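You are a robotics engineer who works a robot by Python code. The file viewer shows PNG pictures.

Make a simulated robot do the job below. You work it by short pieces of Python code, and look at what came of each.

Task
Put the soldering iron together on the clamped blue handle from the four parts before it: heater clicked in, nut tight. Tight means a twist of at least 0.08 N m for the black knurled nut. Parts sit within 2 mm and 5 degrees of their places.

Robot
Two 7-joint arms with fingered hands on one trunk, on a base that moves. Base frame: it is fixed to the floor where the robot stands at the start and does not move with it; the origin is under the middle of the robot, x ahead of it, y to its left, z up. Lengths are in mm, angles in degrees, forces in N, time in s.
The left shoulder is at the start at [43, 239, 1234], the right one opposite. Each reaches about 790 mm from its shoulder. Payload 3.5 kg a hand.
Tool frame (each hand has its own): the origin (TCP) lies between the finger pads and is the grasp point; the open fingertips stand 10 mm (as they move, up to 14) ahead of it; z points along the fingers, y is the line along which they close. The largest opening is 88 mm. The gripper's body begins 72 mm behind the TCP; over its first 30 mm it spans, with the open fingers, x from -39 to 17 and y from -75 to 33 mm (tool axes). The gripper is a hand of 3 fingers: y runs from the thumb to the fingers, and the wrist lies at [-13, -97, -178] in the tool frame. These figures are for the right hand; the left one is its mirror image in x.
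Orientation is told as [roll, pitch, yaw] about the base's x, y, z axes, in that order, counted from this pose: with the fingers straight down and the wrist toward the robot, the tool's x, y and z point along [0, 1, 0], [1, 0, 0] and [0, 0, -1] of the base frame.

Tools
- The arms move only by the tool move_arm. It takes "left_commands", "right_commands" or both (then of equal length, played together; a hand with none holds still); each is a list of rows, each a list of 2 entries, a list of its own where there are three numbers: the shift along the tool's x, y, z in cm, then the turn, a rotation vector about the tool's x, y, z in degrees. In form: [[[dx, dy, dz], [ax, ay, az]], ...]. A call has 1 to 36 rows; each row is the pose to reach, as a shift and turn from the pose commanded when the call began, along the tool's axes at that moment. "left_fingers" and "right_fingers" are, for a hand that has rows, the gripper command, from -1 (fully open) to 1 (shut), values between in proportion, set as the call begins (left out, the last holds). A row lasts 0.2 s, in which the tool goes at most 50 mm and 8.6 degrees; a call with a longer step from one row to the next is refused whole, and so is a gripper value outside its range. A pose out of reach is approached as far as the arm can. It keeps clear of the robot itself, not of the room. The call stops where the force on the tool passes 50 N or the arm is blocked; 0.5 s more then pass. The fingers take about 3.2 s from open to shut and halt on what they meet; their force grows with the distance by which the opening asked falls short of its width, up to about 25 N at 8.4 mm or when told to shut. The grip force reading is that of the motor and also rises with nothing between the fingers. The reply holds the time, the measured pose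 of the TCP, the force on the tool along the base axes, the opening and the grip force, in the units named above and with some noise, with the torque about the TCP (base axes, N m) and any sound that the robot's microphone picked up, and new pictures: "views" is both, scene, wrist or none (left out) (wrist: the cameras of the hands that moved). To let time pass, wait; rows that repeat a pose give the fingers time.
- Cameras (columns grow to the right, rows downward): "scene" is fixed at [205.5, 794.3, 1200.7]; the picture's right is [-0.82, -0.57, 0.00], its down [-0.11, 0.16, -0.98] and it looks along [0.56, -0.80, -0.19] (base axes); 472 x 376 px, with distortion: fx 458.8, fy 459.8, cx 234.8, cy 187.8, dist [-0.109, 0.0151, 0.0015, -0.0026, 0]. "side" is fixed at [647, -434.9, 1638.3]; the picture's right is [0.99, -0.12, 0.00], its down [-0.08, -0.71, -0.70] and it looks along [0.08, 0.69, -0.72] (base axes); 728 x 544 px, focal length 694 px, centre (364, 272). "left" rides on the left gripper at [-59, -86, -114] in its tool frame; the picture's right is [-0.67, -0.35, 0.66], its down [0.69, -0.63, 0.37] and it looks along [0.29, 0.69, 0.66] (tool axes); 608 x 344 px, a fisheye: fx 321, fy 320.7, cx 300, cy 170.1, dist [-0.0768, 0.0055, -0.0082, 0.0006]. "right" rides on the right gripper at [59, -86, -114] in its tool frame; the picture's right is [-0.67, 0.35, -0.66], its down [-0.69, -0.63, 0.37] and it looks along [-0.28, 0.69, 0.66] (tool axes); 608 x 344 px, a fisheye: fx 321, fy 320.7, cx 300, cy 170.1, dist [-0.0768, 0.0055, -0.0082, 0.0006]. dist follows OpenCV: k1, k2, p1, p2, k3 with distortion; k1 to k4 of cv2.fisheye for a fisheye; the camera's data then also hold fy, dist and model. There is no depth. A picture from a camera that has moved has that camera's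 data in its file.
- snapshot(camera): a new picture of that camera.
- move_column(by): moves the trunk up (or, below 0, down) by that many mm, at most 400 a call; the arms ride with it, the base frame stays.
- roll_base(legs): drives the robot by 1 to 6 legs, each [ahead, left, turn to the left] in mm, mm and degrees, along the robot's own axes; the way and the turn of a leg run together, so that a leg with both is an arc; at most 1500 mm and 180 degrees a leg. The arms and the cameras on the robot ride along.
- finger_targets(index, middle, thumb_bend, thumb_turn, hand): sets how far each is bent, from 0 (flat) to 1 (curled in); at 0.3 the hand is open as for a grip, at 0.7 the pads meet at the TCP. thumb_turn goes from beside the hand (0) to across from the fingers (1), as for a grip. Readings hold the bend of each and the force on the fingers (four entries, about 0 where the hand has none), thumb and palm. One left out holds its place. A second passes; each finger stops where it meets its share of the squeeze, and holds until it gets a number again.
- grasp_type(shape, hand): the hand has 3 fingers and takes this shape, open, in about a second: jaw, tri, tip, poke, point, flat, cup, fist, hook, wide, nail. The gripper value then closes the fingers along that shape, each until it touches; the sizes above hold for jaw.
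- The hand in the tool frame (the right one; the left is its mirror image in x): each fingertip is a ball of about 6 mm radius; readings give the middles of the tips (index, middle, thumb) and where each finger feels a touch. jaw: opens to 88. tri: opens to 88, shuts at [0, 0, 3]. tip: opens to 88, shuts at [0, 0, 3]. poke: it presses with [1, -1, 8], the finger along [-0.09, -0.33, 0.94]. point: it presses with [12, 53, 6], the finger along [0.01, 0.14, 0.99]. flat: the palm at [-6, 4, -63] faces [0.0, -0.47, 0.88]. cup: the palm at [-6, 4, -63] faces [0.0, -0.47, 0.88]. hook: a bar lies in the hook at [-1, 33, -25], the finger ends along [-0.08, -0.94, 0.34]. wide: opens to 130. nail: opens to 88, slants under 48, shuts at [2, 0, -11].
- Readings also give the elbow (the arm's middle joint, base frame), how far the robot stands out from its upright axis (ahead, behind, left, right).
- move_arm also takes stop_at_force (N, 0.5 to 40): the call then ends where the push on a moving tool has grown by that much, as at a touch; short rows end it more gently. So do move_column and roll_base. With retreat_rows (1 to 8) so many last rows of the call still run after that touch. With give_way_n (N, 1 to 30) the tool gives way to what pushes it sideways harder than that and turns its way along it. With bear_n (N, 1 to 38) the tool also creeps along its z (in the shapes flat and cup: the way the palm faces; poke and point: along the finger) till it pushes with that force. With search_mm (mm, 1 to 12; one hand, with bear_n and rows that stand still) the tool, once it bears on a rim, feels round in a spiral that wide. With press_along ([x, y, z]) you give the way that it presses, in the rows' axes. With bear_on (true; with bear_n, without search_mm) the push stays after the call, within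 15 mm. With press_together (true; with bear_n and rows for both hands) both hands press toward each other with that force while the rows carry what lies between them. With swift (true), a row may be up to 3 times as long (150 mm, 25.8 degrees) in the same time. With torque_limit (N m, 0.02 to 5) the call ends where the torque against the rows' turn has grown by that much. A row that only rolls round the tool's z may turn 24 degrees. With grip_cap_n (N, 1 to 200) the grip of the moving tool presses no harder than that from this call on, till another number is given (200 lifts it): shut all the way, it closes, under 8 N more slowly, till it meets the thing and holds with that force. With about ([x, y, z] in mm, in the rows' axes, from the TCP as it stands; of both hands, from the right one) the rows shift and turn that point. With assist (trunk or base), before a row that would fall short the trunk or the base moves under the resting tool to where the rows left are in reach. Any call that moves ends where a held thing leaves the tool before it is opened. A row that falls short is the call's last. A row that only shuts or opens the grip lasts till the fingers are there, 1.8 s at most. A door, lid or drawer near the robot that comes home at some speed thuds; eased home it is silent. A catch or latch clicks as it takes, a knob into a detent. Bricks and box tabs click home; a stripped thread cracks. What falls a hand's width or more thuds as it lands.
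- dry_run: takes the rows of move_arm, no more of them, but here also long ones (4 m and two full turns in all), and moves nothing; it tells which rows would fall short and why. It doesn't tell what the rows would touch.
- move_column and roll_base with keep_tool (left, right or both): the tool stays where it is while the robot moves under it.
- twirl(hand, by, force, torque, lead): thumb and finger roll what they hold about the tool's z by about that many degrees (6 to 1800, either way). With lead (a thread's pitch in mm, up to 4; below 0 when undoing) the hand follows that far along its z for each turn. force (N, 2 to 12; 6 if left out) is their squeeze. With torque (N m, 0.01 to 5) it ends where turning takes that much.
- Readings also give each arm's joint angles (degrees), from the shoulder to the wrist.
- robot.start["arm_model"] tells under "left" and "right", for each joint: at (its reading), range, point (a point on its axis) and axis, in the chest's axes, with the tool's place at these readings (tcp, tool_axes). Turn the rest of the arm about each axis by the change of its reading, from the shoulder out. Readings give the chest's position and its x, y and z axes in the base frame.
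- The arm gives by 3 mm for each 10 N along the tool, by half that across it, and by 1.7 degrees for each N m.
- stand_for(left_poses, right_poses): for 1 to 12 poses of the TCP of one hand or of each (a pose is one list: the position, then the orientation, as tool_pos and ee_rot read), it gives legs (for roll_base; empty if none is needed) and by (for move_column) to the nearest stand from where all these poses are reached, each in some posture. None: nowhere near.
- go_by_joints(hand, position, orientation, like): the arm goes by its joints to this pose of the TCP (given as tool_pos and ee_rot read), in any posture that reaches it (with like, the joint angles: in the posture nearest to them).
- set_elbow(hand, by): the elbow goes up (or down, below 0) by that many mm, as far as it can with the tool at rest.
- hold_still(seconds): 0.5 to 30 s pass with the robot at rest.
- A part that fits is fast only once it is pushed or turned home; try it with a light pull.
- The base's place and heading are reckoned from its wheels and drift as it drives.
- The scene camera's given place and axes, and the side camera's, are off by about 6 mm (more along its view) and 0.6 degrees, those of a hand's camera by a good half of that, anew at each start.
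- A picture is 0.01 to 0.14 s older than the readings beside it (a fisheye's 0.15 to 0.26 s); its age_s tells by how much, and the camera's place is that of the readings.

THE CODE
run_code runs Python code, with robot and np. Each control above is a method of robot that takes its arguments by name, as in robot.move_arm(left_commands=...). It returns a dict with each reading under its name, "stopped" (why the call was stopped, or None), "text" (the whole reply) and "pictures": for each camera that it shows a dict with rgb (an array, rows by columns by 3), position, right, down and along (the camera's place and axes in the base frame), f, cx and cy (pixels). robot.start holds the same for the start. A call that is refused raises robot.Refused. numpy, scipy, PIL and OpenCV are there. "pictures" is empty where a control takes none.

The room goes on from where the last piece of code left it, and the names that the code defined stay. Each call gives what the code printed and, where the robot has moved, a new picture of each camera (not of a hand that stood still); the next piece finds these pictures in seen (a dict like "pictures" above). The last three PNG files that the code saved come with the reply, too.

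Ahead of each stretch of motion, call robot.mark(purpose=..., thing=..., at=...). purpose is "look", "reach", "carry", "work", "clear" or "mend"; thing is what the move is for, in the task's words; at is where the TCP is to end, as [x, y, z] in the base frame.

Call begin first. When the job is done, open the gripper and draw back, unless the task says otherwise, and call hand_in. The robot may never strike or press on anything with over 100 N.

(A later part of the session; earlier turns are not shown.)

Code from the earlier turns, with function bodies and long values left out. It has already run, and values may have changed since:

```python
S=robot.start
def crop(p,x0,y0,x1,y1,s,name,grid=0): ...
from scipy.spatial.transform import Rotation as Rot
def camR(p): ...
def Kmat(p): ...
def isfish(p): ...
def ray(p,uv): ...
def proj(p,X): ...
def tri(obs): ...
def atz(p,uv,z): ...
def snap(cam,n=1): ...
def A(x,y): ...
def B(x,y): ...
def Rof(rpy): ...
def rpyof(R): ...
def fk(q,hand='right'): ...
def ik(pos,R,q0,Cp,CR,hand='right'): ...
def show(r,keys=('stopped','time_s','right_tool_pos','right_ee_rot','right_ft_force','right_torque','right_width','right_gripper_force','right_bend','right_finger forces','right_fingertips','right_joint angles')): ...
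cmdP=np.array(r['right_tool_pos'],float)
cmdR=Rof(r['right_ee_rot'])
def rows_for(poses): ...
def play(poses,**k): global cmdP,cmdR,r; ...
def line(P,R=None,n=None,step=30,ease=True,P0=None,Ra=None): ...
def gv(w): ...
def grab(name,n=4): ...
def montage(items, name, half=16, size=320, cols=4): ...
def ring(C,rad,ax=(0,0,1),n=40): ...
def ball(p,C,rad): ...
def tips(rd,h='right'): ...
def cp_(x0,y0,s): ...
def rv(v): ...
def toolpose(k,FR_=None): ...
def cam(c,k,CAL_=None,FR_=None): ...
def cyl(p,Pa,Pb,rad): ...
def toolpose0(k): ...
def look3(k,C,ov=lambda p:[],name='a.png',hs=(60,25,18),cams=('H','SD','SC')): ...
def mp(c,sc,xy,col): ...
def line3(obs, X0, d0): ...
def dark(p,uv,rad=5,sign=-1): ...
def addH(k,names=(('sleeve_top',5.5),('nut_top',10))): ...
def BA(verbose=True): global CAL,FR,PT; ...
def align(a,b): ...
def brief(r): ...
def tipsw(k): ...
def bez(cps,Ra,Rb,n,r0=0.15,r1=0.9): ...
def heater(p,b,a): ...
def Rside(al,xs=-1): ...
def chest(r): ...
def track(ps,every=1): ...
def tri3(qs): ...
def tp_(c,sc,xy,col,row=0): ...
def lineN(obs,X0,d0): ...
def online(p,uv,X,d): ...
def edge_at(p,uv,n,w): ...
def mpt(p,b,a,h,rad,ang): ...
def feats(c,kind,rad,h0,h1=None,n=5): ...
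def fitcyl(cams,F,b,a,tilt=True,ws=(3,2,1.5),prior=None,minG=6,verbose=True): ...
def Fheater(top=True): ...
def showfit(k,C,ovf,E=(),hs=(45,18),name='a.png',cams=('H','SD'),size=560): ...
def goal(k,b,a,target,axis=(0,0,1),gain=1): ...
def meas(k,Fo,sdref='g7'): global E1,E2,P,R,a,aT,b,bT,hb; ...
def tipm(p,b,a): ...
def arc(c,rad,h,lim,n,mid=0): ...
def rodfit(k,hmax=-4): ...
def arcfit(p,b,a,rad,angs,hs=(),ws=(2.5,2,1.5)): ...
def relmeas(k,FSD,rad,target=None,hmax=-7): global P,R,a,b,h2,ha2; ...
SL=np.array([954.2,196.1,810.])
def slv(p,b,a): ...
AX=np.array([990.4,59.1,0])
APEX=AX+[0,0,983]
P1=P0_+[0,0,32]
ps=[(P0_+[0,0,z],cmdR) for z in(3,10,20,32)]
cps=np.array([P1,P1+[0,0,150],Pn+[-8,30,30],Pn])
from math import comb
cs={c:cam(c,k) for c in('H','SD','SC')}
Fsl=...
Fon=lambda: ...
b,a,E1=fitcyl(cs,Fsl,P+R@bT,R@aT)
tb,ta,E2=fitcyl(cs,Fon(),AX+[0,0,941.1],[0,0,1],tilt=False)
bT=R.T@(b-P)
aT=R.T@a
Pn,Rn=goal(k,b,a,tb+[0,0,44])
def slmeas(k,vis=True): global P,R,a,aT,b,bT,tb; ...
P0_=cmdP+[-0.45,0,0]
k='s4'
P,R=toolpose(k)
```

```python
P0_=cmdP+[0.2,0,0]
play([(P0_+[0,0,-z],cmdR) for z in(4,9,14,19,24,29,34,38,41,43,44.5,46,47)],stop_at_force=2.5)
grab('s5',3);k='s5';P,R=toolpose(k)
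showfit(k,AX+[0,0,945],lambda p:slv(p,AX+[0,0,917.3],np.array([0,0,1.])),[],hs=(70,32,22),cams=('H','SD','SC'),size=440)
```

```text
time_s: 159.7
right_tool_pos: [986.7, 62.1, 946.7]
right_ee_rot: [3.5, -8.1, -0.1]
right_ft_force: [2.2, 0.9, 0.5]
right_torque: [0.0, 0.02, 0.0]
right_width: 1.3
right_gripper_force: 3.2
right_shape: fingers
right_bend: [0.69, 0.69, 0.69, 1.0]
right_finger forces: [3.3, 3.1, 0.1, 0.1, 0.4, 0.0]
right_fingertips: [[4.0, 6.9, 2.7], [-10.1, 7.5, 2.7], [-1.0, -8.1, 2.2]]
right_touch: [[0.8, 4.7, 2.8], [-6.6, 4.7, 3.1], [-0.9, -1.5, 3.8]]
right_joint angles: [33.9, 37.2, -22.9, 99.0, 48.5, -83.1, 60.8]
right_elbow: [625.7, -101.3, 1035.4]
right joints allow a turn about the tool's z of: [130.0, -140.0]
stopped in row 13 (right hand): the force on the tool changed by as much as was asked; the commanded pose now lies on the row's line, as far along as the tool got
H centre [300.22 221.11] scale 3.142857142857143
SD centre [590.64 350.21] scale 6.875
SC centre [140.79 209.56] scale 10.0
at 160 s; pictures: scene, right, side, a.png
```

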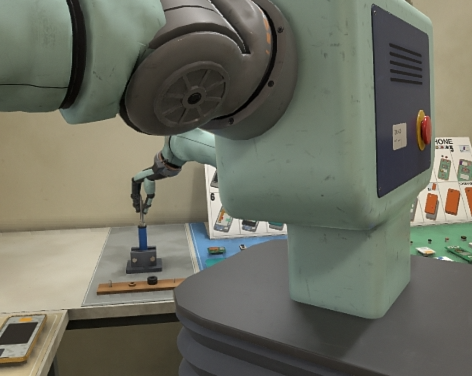

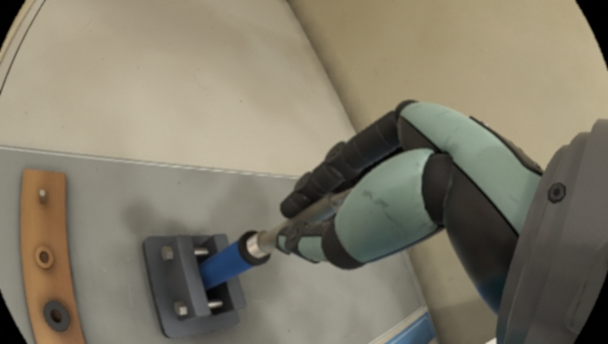

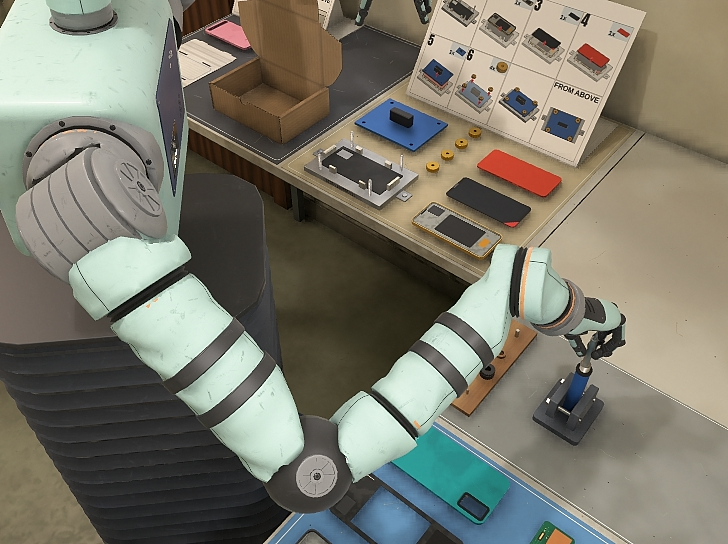

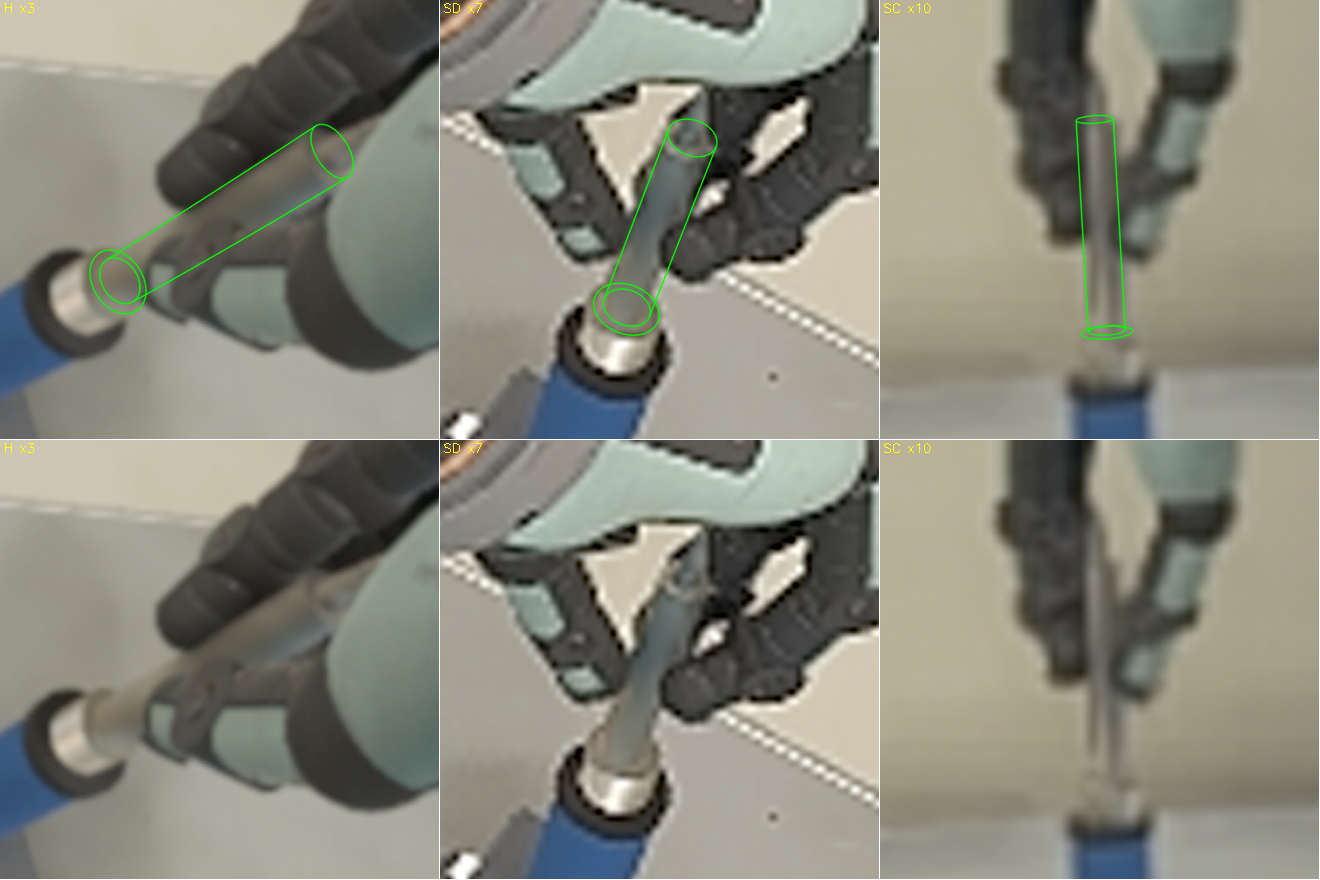

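```python
robot.mark(purpose="clear",thing="sleeve",at=(cmdP+[0,0,56]).round(0).tolist())
P0_=cmdP+[1,0,0]
play([(P0_,cmdR)]*4+[(P0_+[0,0,z],cmdR) for z in(6,22,42,56)],right_fingers=gv(32))
grab('s6',4)
NT=np.array([891.0,132.6,823.2])
robot.mark(purpose="reach",thing="nut",at=[891,134,822])
Rn=Rof([0,-1,0]);Pn=NT+[-0.5,1,8]+[0.7,0.5,-0.8]
ps=bez([cmdP,cmdP+[-40,30,12],Pn+[0,0,110],Pn+[0,0,40],Pn],cmdR,Rn,12)
play(ps+ps[-1:]*2)
grab('n0');k='n0';cs={c:cam(c,k) for c in('H','SD','SC')};P,R=toolpose(k)
Fn=feats('H','all',4.7,0,n=10)+feats('SD','all',4.7,0,n=10)+feats('SC','side',10.6,-11,-3,4)+feats('SD','near',10.6,-13.5)
b,a,E1=fitcyl(cs,Fn,NT,[0,0,1],tilt=False);print(P,cmdP,R.T@(b-P))
def nutm(p,t,a): return cyl(p,t,t-a*13.5,10.6)+[proj(p,ring(t,4.7,a))]
showfit(k,NT,lambda p:nutm(p,b,a)+[ball(p,t,5.5) for t in tipsw(k)],E1,hs=(70,28,20),cams=('H','SD','SC'),size=440)
Z=np.array([0,0,1.])
showfit(k,AX+[0,0,945],lambda p:slv(p,AX+[0,0,917.3],Z),[],hs=(32,22),cams=('SD','SC'),size=440,name='b.png')
# palm outline of the (mirror) left hand at the start
pl=cam('SC','start');LP=np.array(S['left_tool_pos']);LR=Rof(S['left_ee_rot'])
for uv in[(355,85.5),(362,84),(370,81),(380,75),(381,70),(383,80),(387,92)]:
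    o,d=ray(pl,uv);o=LR.T@(o-LP);d=LR.T@d;print(uv,[(o+d*(x-o[0])/d[0]).round(0) for x in(0,6)])
```

```text
time_s: 161.8
right_tool_pos: [987.1, 60.5, 1004.5]
right_ee_rot: [3.5, -8.1, -0.2]
right_ft_force: [-0.7, 0.5, -1.0]
right_torque: [0.0, -0.01, -0.01]
right_width: 31.2
right_gripper_force: 0.1
right_shape: jaw
right_bend: [0.55, 0.55, 0.56, 1.0]
right_finger forces: [0.0, 0.0, 0.0, 0.0, 0.1, 0.0]
right_fingertips: [[5.3, 22.2, 3.1], [-9.4, 21.9, 2.7], [0.4, -22.7, 3.6]]
right_joint angles: [38.4, 39.1, -20.0, 102.6, 56.7, -93.3, 64.5]
right_elbow: [642.6, -111.1, 1056.5]
right joints allow a turn about the tool's z of: [130.0, -150.0]
time_s: 164.7
right_tool_pos: [891.4, 134.2, 831.2]
right_ee_rot: [0.3, -1.0, -0.3]
right_ft_force: [0.0, 0.5, -0.4]
right_mean force: [-0.19, -0.15, -0.41]
right_torque: [-0.01, 0.01, -0.01]
right_width: 31.2
right_gripper_force: 0.0
right_shape: jaw
right_bend: [0.55, 0.55, 0.56, 1.0]
right_finger forces: [0.0, 0.0, 0.0, 0.0, 0.0, 0.1]
right_fingertips: [[5.3, 22.2, 3.1], [-9.4, 21.9, 2.7], [0.4, -22.7, 3.6]]
right_joint angles: [24.3, 30.0, -37.7, 103.3, 34.0, -86.7, 74.6]
right_elbow: [579.9, -77.7, 985.3]
right joints allow a turn about the tool's z of: [70.0, -280.0]
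fit [891.62 132.14 823.67] tilt [0. 0.] rms 0.37 33 / 33 {('H', 4.7): 4.52, ('SC', 10.6): 11.33, ('SD', 4.7): 4.46, ('SD', 10.6): 10.44}
[891.77 134.3  831.16] [891.2 134.1 830.4] [-2.19 -0.27  7.48]
H centre [287.97 228.42] scale 3.142857142857143
SD centre [486.99 368.  ] scale 7.857142857142857
SC centre [151.92 277.1 ] scale 11.0
SD centre [590.64 350.21] scale 6.875
SC centre [140.79 209.56] scale 10.0
(355, 85.5) [array([  0.,  15., -59.]), array([  6.,  13., -59.])]
(362, 84) [array([  0.,   7., -61.]), array([  6.,   5., -61.])]
(370, 81) [array([  0.,  -3., -64.]), array([  6.,  -5., -64.])]
(380, 75) [array([  0., -14., -71.]), array([  6., -16., -70.])]
(381, 70) [array([  0., -15., -76.]), array([  6., -17., -76.])]
(383, 80) [array([  0., -18., -65.]), array([  6., -20., -65.])]
(387, 92) [array([  0., -23., -52.]), array([  6., -24., -52.])]
at 165 s; pictures: scene, right, side, a.png, b.png
```

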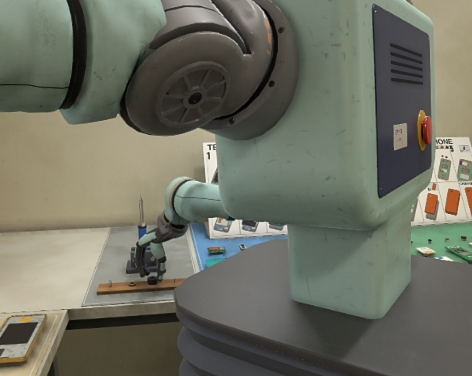

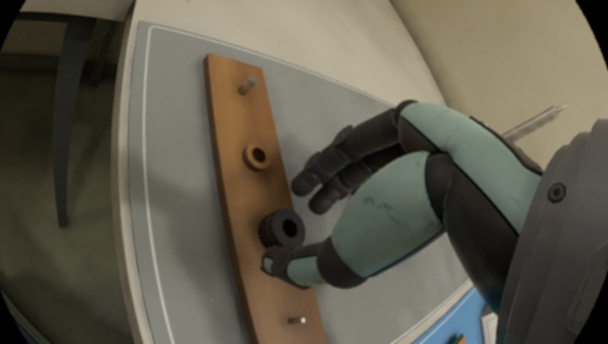

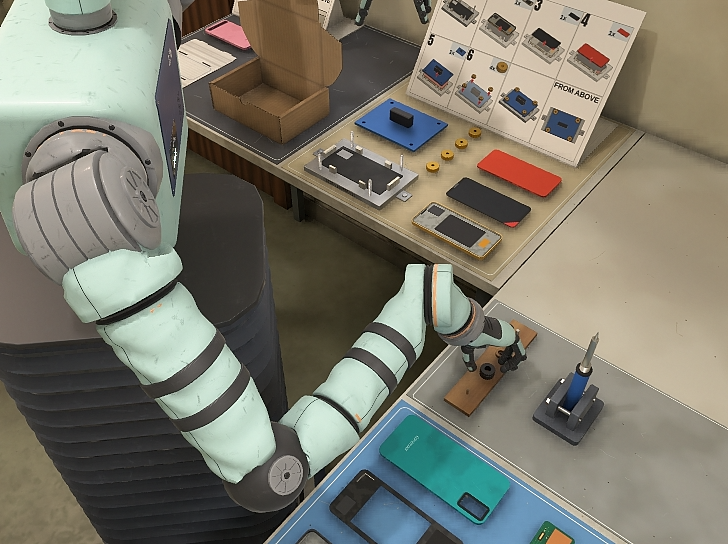

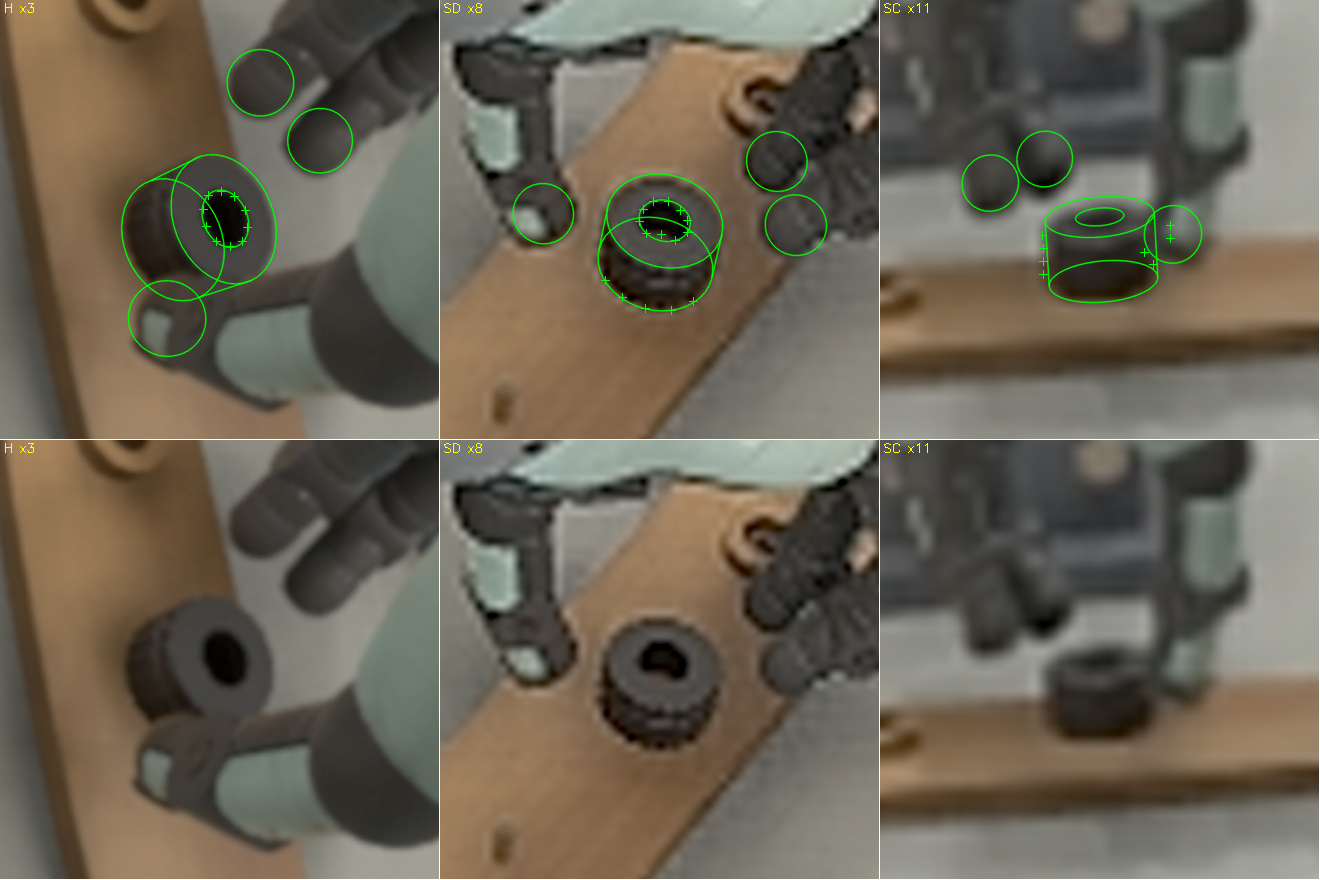

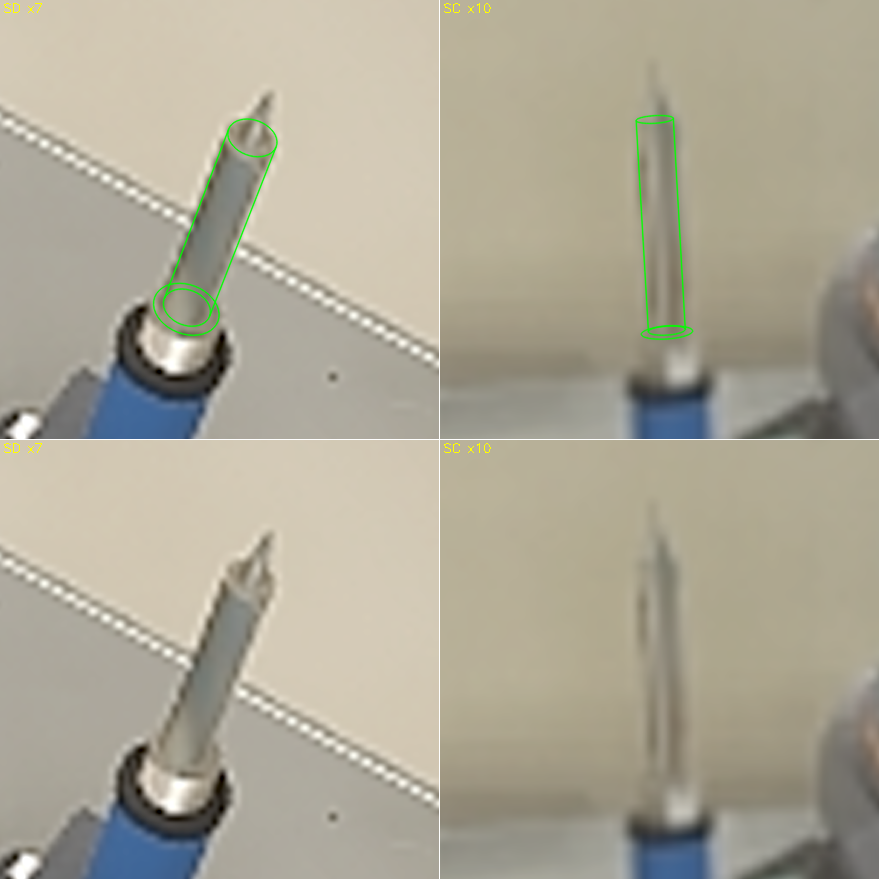

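```python
Pn=cmdP+[-0.8,-0.7,-8.8]
play(line(Pn,n=2),stop_at_force=3)
play([(cmdP,cmdR)]*7,right_fingers=1,grip_cap_n=6)
grab('n1');k='n1';cs={c:cam(c,k) for c in('H','SD','SC')};P,R=toolpose(k);print(P,R.T@(NT-P))
showfit(k,NT,lambda p:nutm(p,NT,Z),[],hs=(70,28,20),cams=('H','SD','SC'),size=440)
```

```text
time_s: 165.6
right_tool_pos: [890.7, 132.8, 822.8]
right_ee_rot: [0.3, -1.0, -0.3]
right_ft_force: [0.8, 0.1, 0.4]
right_torque: [0.03, -0.03, -0.02]
right_width: 31.2
right_gripper_force: 0.2
right_shape: jaw
right_bend: [0.55, 0.55, 0.56, 1.0]
right_finger forces: [0.0, 0.0, 0.0, 0.1, 0.1, 0.0]
right_fingertips: [[5.3, 22.2, 3.1], [-9.4, 21.9, 2.7], [0.4, -22.7, 3.6]]
right_joint angles: [24.0, 30.0, -38.2, 102.1, 32.8, -84.8, 74.2]
right_elbow: [578.8, -77.4, 986.1]
right joints allow a turn about the tool's z of: [70.0, -280.0]
time_s: 168.0
right_tool_pos: [890.7, 132.7, 822.7]
right_ee_rot: [0.3, -1.0, -0.3]
right_ft_force: [0.2, 0.2, 0.0]
right_mean force: [-0.08, 0.01, 0.18]
right_torque: [0.02, -0.01, -0.03]
right_width: 16.8
right_gripper_force: 5.9
right_shape: jaw
right_bend: [0.64, 0.63, 0.62, 1.0]
right_finger forces: [3.6, 1.9, 0.0, 0.0, 5.4, 0.1]
right_fingertips: [[5.0, 12.1, 2.6], [-8.6, 12.9, 3.0], [-0.2, -15.6, 2.8]]
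right_touch: [[4.1, 9.3, 3.0], [-6.5, 10.2, 3.2], [0.0, -9.9, 2.5]]
right_joint angles: [23.9, 30.0, -38.2, 102.1, 32.8, -84.8, 74.2]
right_elbow: [578.8, -77.4, 986.1]
right joints allow a turn about the tool's z of: [70.0, -280.0]
[890.87 133.08 822.54] [-0.48  0.14 -0.66]
H centre [298.26 220.76] scale 3.142857142857143
SD centre [486.99 368.  ] scale 7.857142857142857
SC centre [151.92 277.1 ] scale 11.0
at 168 s; pictures: scene, right, side, a.png
```

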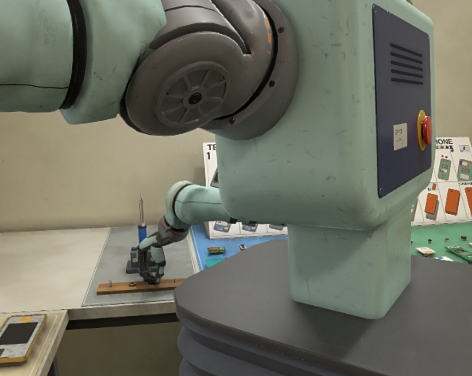

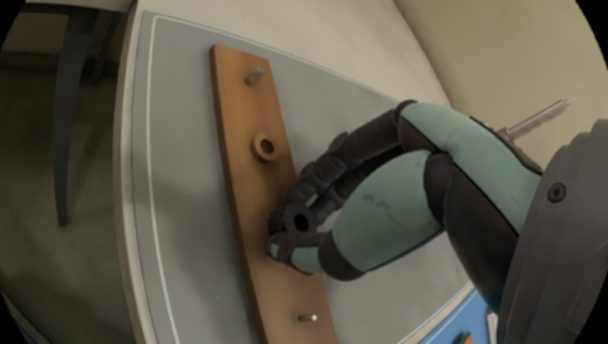

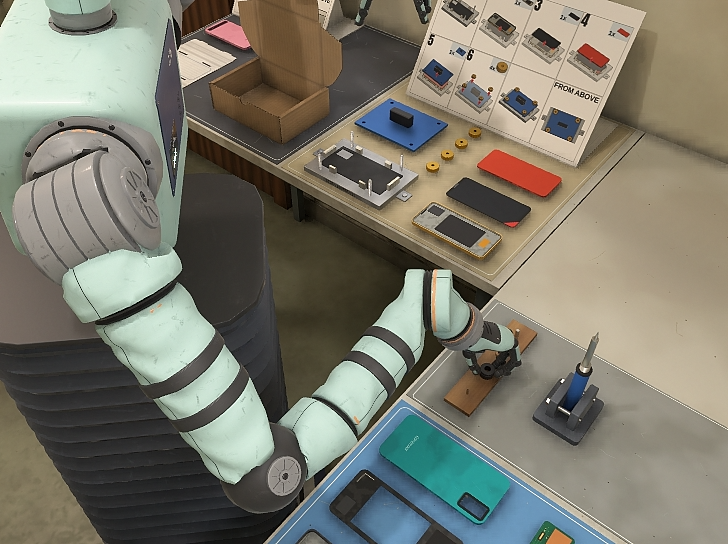

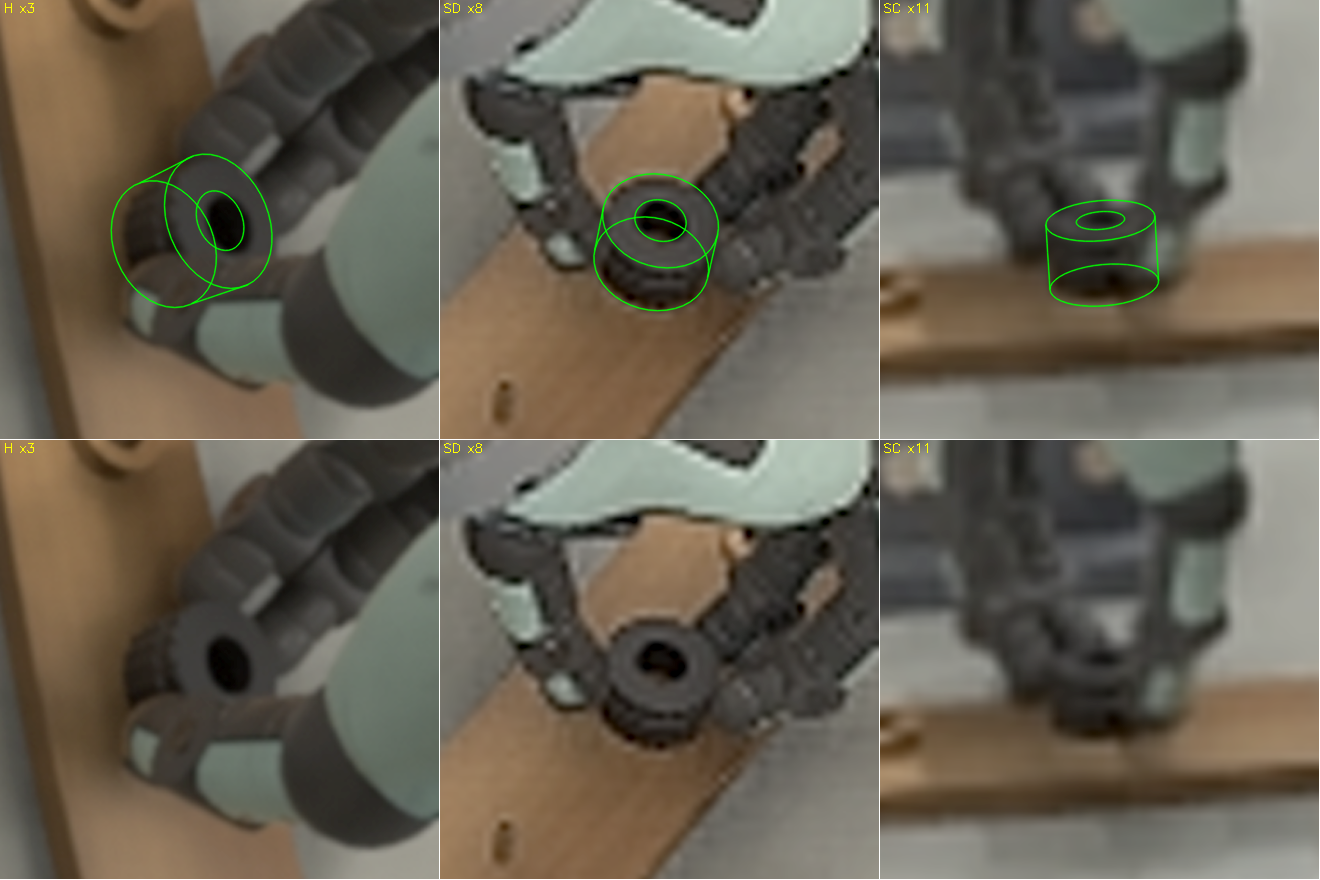

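```python
bT=np.array([-0.5,0.2,-1.8]);aT=R.T@Z
Pn=AX+[0,0,1001]-cmdR@bT+[0.7,0.4,1]
robot.mark(purpose="carry",thing="nut",at=[990,59,926])
P0_=cmdP.copy();P1=P0_+[0,0,14]
ps=[(P0_+[0,0,z],cmdR) for z in(4,14)]
cps=np.array([P1,P1+[0,0,150],Pn+[-25,20,28],Pn])
for i in range(1,14):
    t=i/13;s=0.45*t+2.1*t*t-1.55*t**3
    ps.append((sum(comb(3,j)*s**j*(1-s)**(3-j)*cps[j] for j in range(4)),cmdR))
print([p[0].round(0) for p in ps])
play(ps+ps[-1:]*2)
Fn=feats('H','all',4.6,0,n=14)+arc('H',10.4,-13.2,.35,5,-.6)+feats('SD','all',4.6,0,n=10)+arc('SD',10.4,-13.2,.8,7)+arc('SD',10.4,0,.7,5,np.pi)+arc('SC',10.4,-13.2,.9,5)
def nutmeas(k,tilt=True,hr=(8,40)):
    global P,R,b,a,sb,sa,bT,aT
    grab(k,5);P,R=toolpose(k);cs={c:cam(c,k) for c in('H','SD','SC')}
    b,a,E1=fitcyl(cs,Fn,P+R@bT,R@aT,tilt=tilt,ws=(2.5,2,1.5))
    sb,sa,E2=fitcyl({'H':cs['H'],'SD':cam('SD','n1')},feats('H','side',4.3,hr[0]-52,hr[1]-52,10)+feats('SD','side',4.3,-44,-6,12),AX+[0,0,969.3],Z,prior=[.01,.01,1])
    bT=R.T@(b-P);aT=R.T@a;print('REL sleeve top',b-sb,'tool',bT,np.degrees(aT[:2]))
    showfit(k,b+[0,0,-18],lambda p:[proj(p,[sb+sa*s for s in range(-50,41,5)])],E1+E2,hs=(70,32,24),cams=('H','SD','SC'),size=440)
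nutmeas('n2');k='n2'
```

```text
[array([890., 133., 826.]), array([890., 133., 836.]), array([891., 133., 856.]), array([893., 131., 882.]), array([898., 128., 912.]), array([907., 122., 940.]), array([918., 114., 965.]), array([932., 104., 985.]), array([946.,  94., 998.]), array([ 960.,   84., 1006.]), array([ 971.,   75., 1008.]), array([ 980.,   68., 1007.]), array([ 986.,   64., 1004.]), array([ 990.,   61., 1001.]), array([ 991.,   60., 1000.])]
time_s: 171.8
right_tool_pos: [990.2, 59.0, 1002.6]
right_ee_rot: [0.4, -1.0, -0.3]
right_ft_force: [-0.6, 0.6, -0.3]
right_mean force: [-0.09, -0.07, -0.31]
right_torque: [0.02, 0.01, 0.04]
right_width: 17.8
right_gripper_force: 6.0
right_shape: jaw
right_bend: [0.64, 0.64, 0.61, 1.0]
right_finger forces: [3.3, 2.8, 0.0, 0.0, 5.7, 0.0]
right_fingertips: [[5.0, 12.1, 2.6], [-8.6, 12.9, 3.0], [-0.2, -15.6, 2.8]]
right_touch: [[3.5, 10.4, 3.7], [-7.5, 9.0, 2.9], [0.5, -9.8, 2.2]]
right_joint angles: [42.7, 35.4, -18.9, 96.5, 61.8, -103.8, 64.1]
right_elbow: [662.9, -91.9, 1061.9]
right joints allow a turn about the tool's z of: [110.0, -120.0]
fit [ 990.4    56.88 1003.49] tilt [-1.32 -1.29] rms 0.31 46 / 46 {('H', 4.6): 4.64, ('H', 10.4): 10.22, ('SC', 10.4): 11.07, ('SD', 4.6): 4.59, ('SD', 10.4): 10.36}
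fit [989.63  58.35 969.3 ] tilt [ 0.16 -0.53] rms 0.14 44 / 44 {('H', 4.3): 3.72, ('SD', 4.3): 4.27}
REL sleeve top [ 0.77 -1.47 34.19] tool [-2.35 -0.1  -1.2 ] [-1.   -0.31]
H centre [278.54 232.68] scale 3.142857142857143
SD centre [599.13 331.31] scale 6.875
SC centre [140.52 192.5 ] scale 9.166666666666666
at 172 s; pictures: scene, right, side, a.png
```

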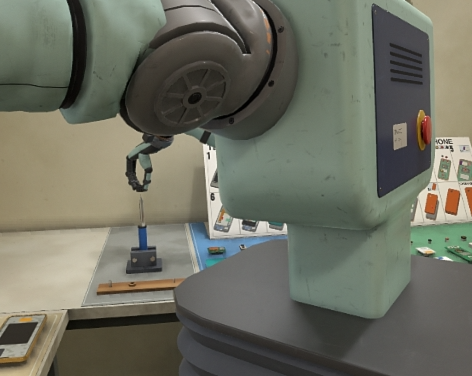

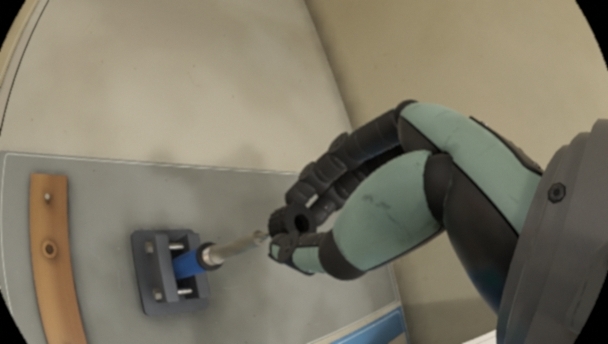

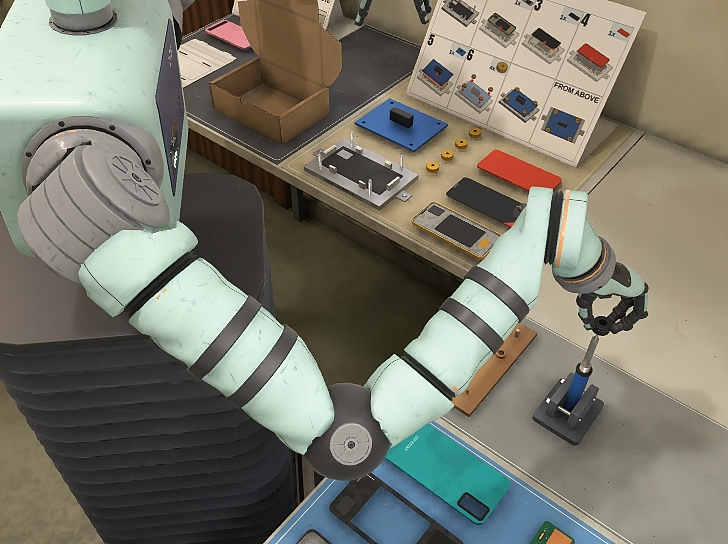

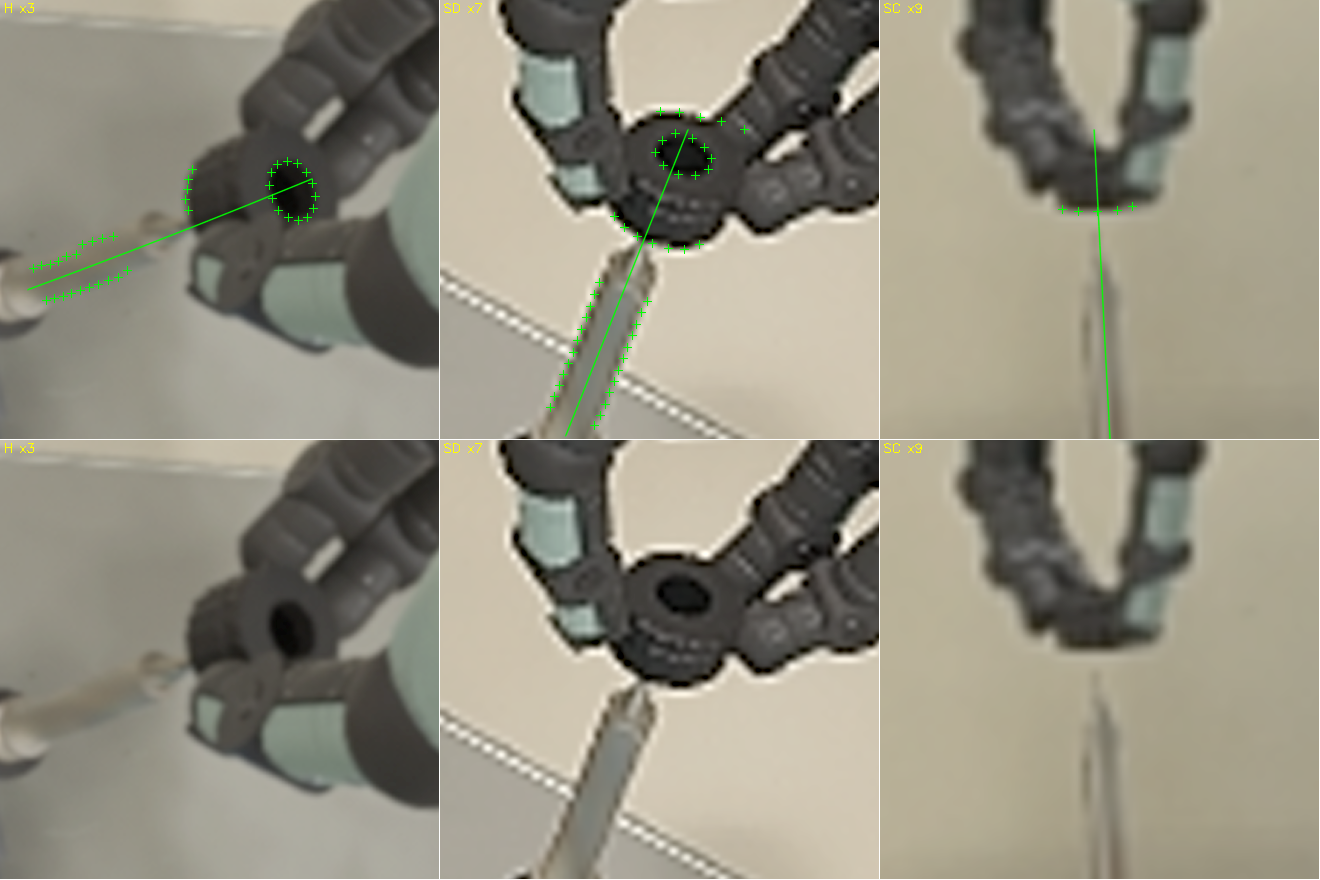

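```python
Pn,Rn=goal(k,b,a,np.array([990.2,59.1,1000]),gain=.6)
play([(Pn,Rn)]+[(Pn+[0,0,-z],Rn) for z in(5,10,15,20,24,25,25,25)],stop_at_force=2)
nutmeas('n3',hr=(4,26));k='n3'
showfit(k,b+[0,0,0],lambda p:[proj(p,ring(b,4.6,a)),proj(p,[b+Z*s for s in range(-30,21,5)])],[],hs=(30,16),cams=('H','SD'),size=520,name='b.png')
```

```text
time_s: 173.8
right_tool_pos: [990.8, 61.0, 973.5]
right_ee_rot: [-0.7, -0.4, -0.2]
right_ft_force: [-0.5, 0.4, -0.4]
right_mean force: [-0.19, -0.06, -0.54]
right_torque: [0.0, -0.02, 0.0]
right_width: 17.3
right_gripper_force: 6.6
right_shape: jaw
right_bend: [0.64, 0.64, 0.61, 1.0]
right_finger forces: [3.0, 2.9, 0.1, 0.0, 5.4, 0.0]
right_fingertips: [[5.0, 12.1, 2.6], [-8.6, 12.9, 3.0], [-1.3, -14.3, 2.7]]
right_touch: [[2.6, 8.8, 3.6], [-7.1, 9.0, 3.2], [-1.5, -9.8, 2.0]]
right_joint angles: [41.0, 34.4, -20.9, 94.8, 57.8, -100.1, 62.5]
right_elbow: [659.6, -86.5, 1051.0]
right joints allow a turn about the tool's z of: [110.0, -110.0]
fit [990.56  59.5  975.26] tilt [-6.65  7.52] rms 0.66 42 / 46 {('H', 4.6): 4.53, ('H', 10.4): 10.57, ('SC', 10.4): 10.48, ('SD', 4.6): 4.98, ('SD', 10.4): 10.74}
fit [989.57  58.27 969.3 ] tilt [-0.   -0.74] rms 0.14 42 / 44 {('H', 4.3): 3.67, ('SD', 4.3): 4.26}
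REL sleeve top [0.99 1.23 5.96] tool [-1.37 -0.3  -1.31] [ 6.72 -6.3 ]
H centre [276.84 231.06] scale 3.142857142857143
SD centre [592.98 343.94] scale 6.875
SC centre [140.32 204.5 ] scale 9.166666666666666
H centre [300.12 222.25] scale 8.666666666666666
SD centre [596.46 334.9 ] scale 16.25
at 174 s; pictures: scene, right, side, a.png, b.png
```

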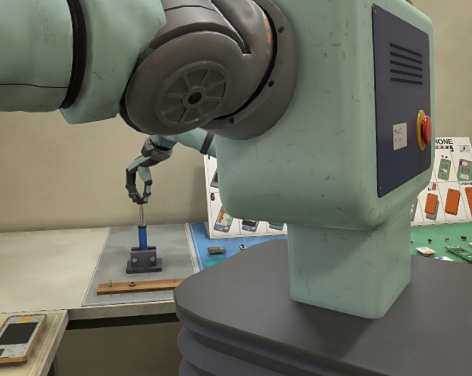

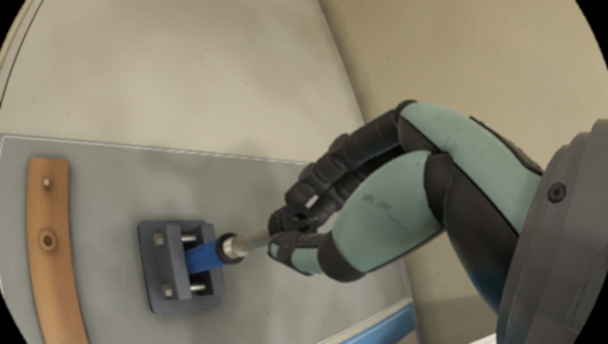

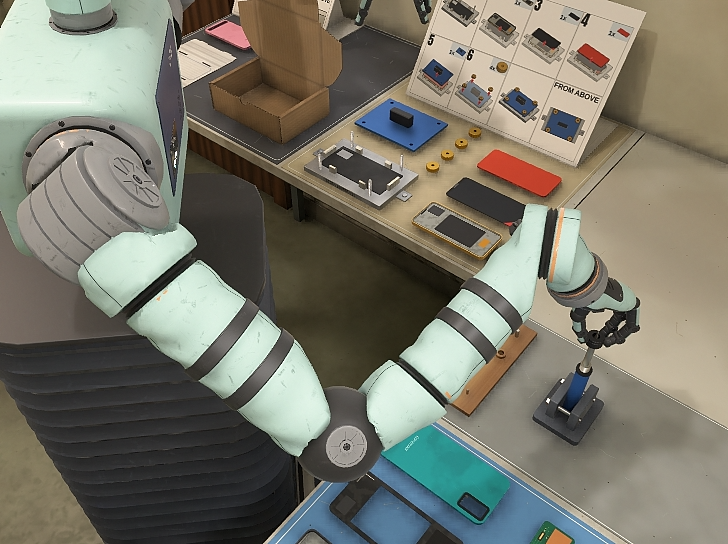

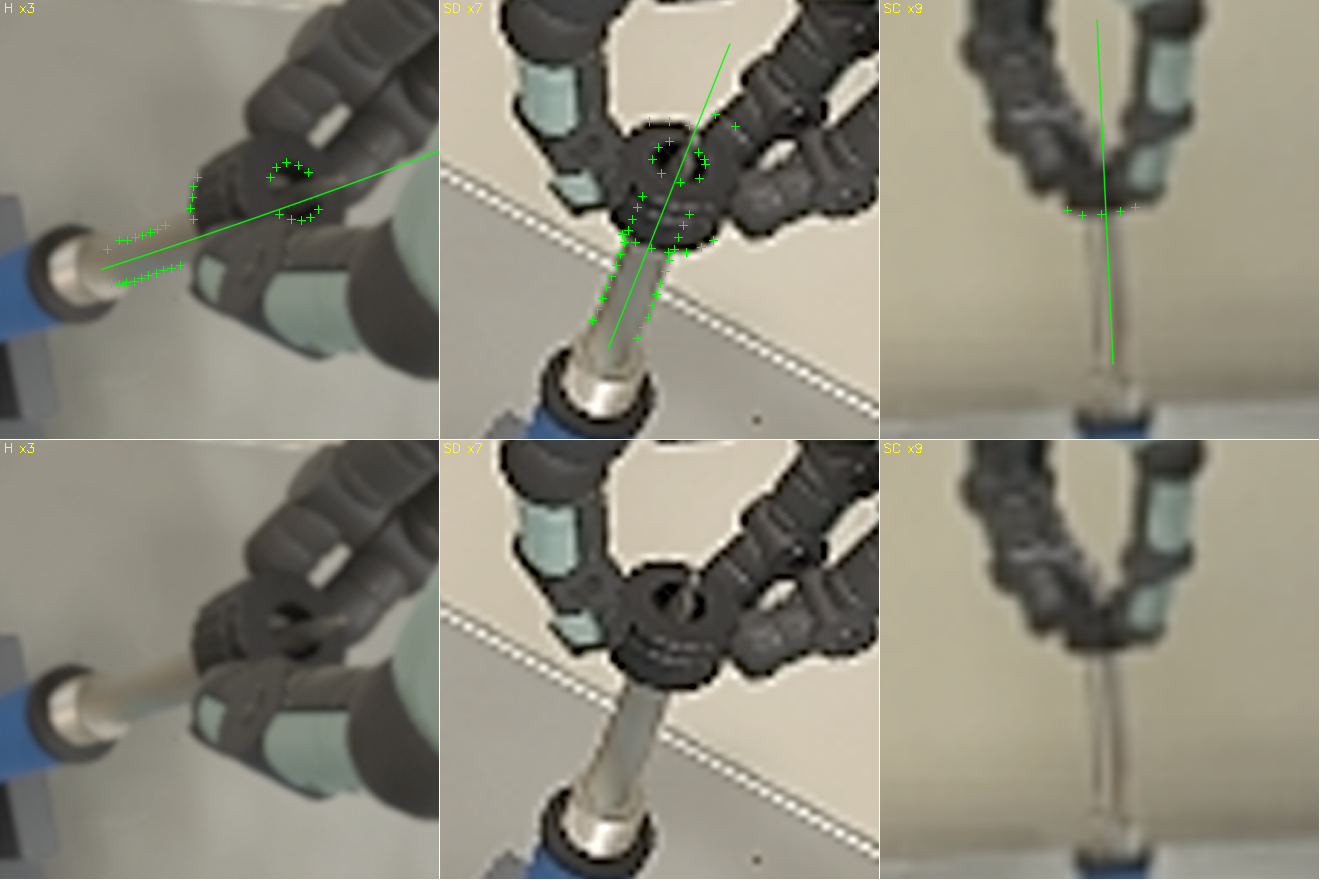

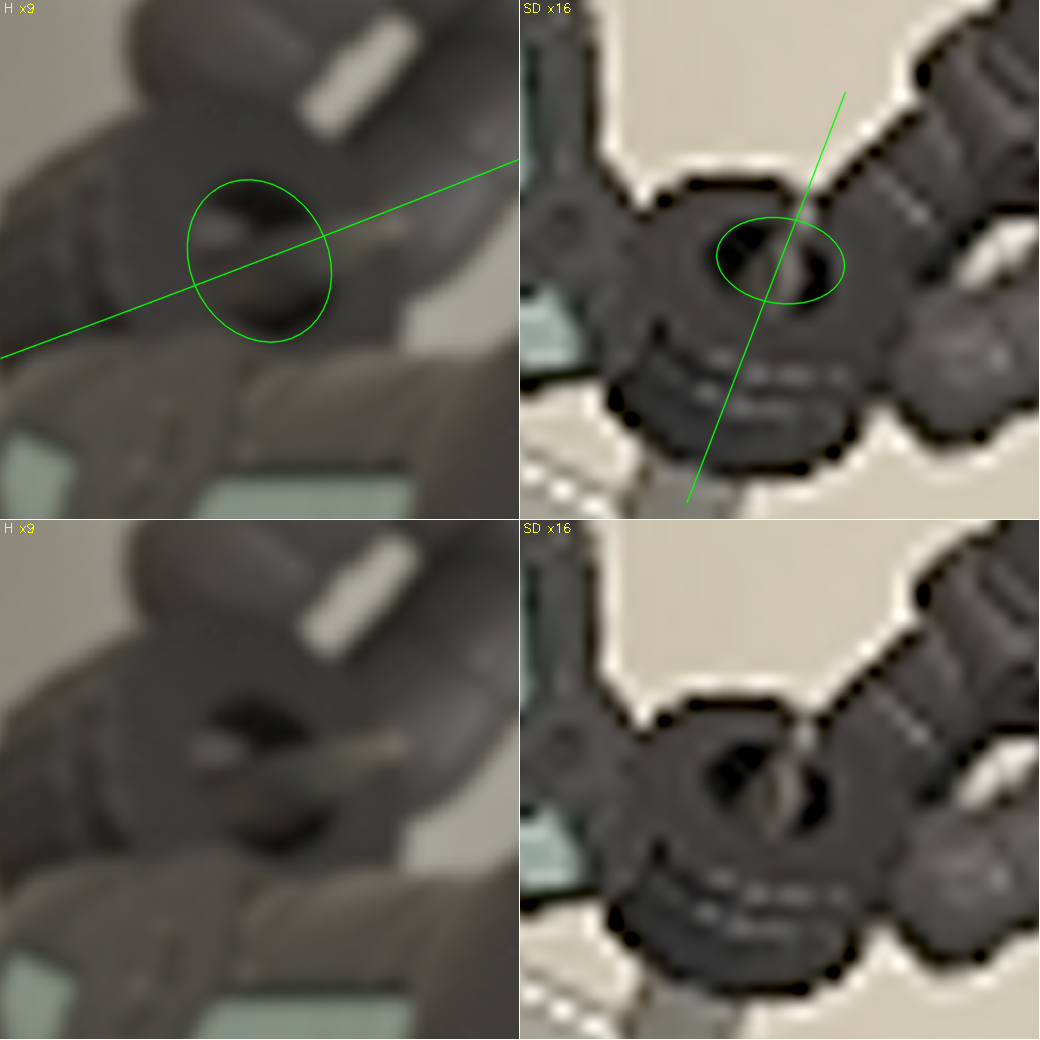

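```python
aT=R.T@Z;bT=np.array([-1.5,-0.3,-1.3])
P0_=cmdP+[0,-0.95,0]
play([(P0_+[0,0,-z],cmdR) for z in(0.7,2,3.5,5,7,10,15,20,25,30,35,39,42,44,45.5,47,48.5)],stop_at_force=2.5)
grab('n4');k='n4';P,R=toolpose(k);print(P+R@bT)
showfit(k,P+[0,0,12],lambda p:nutm(p,P+R@bT,Z),[],hs=(70,36,26),cams=('H','SD','SC'),size=440)
```

```text
time_s: 175.4
right_tool_pos: [990.9, 60.8, 970.1]
right_ee_rot: [-0.7, -0.4, -0.2]
right_ft_force: [-0.2, 0.6, 1.2]
right_torque: [-0.01, -0.02, 0.02]
right_width: 17.2
right_gripper_force: 6.3
right_shape: jaw
right_bend: [0.64, 0.64, 0.61, 1.0]
right_finger forces: [3.3, 2.7, 0.0, 0.1, 5.7, 0.0]
right_fingertips: [[5.0, 12.1, 2.6], [-8.6, 12.9, 3.0], [-1.3, -14.3, 2.7]]
right_touch: [[2.8, 9.5, 2.8], [-6.4, 9.4, 2.9], [-0.3, -11.2, 1.7]]
right_joint angles: [40.7, 34.4, -20.9, 94.6, 57.5, -99.5, 62.1]
right_elbow: [656.6, -86.1, 1051.6]
right joints allow a turn about the tool's z of: [110.0, -110.0]
stopped in row 5 (right hand): the force on the tool changed by as much as was asked; the commanded pose now lies on the row's line, as far along as the tool got
[990.65  59.64 971.67]
H centre [314.09 213.74] scale 3.142857142857143
SD centre [597.71 330.2 ] scale 6.111111111111111
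SC centre [139.11 194.12] scale 8.461538461538462
at 175 s; pictures: scene, side, a.png
```

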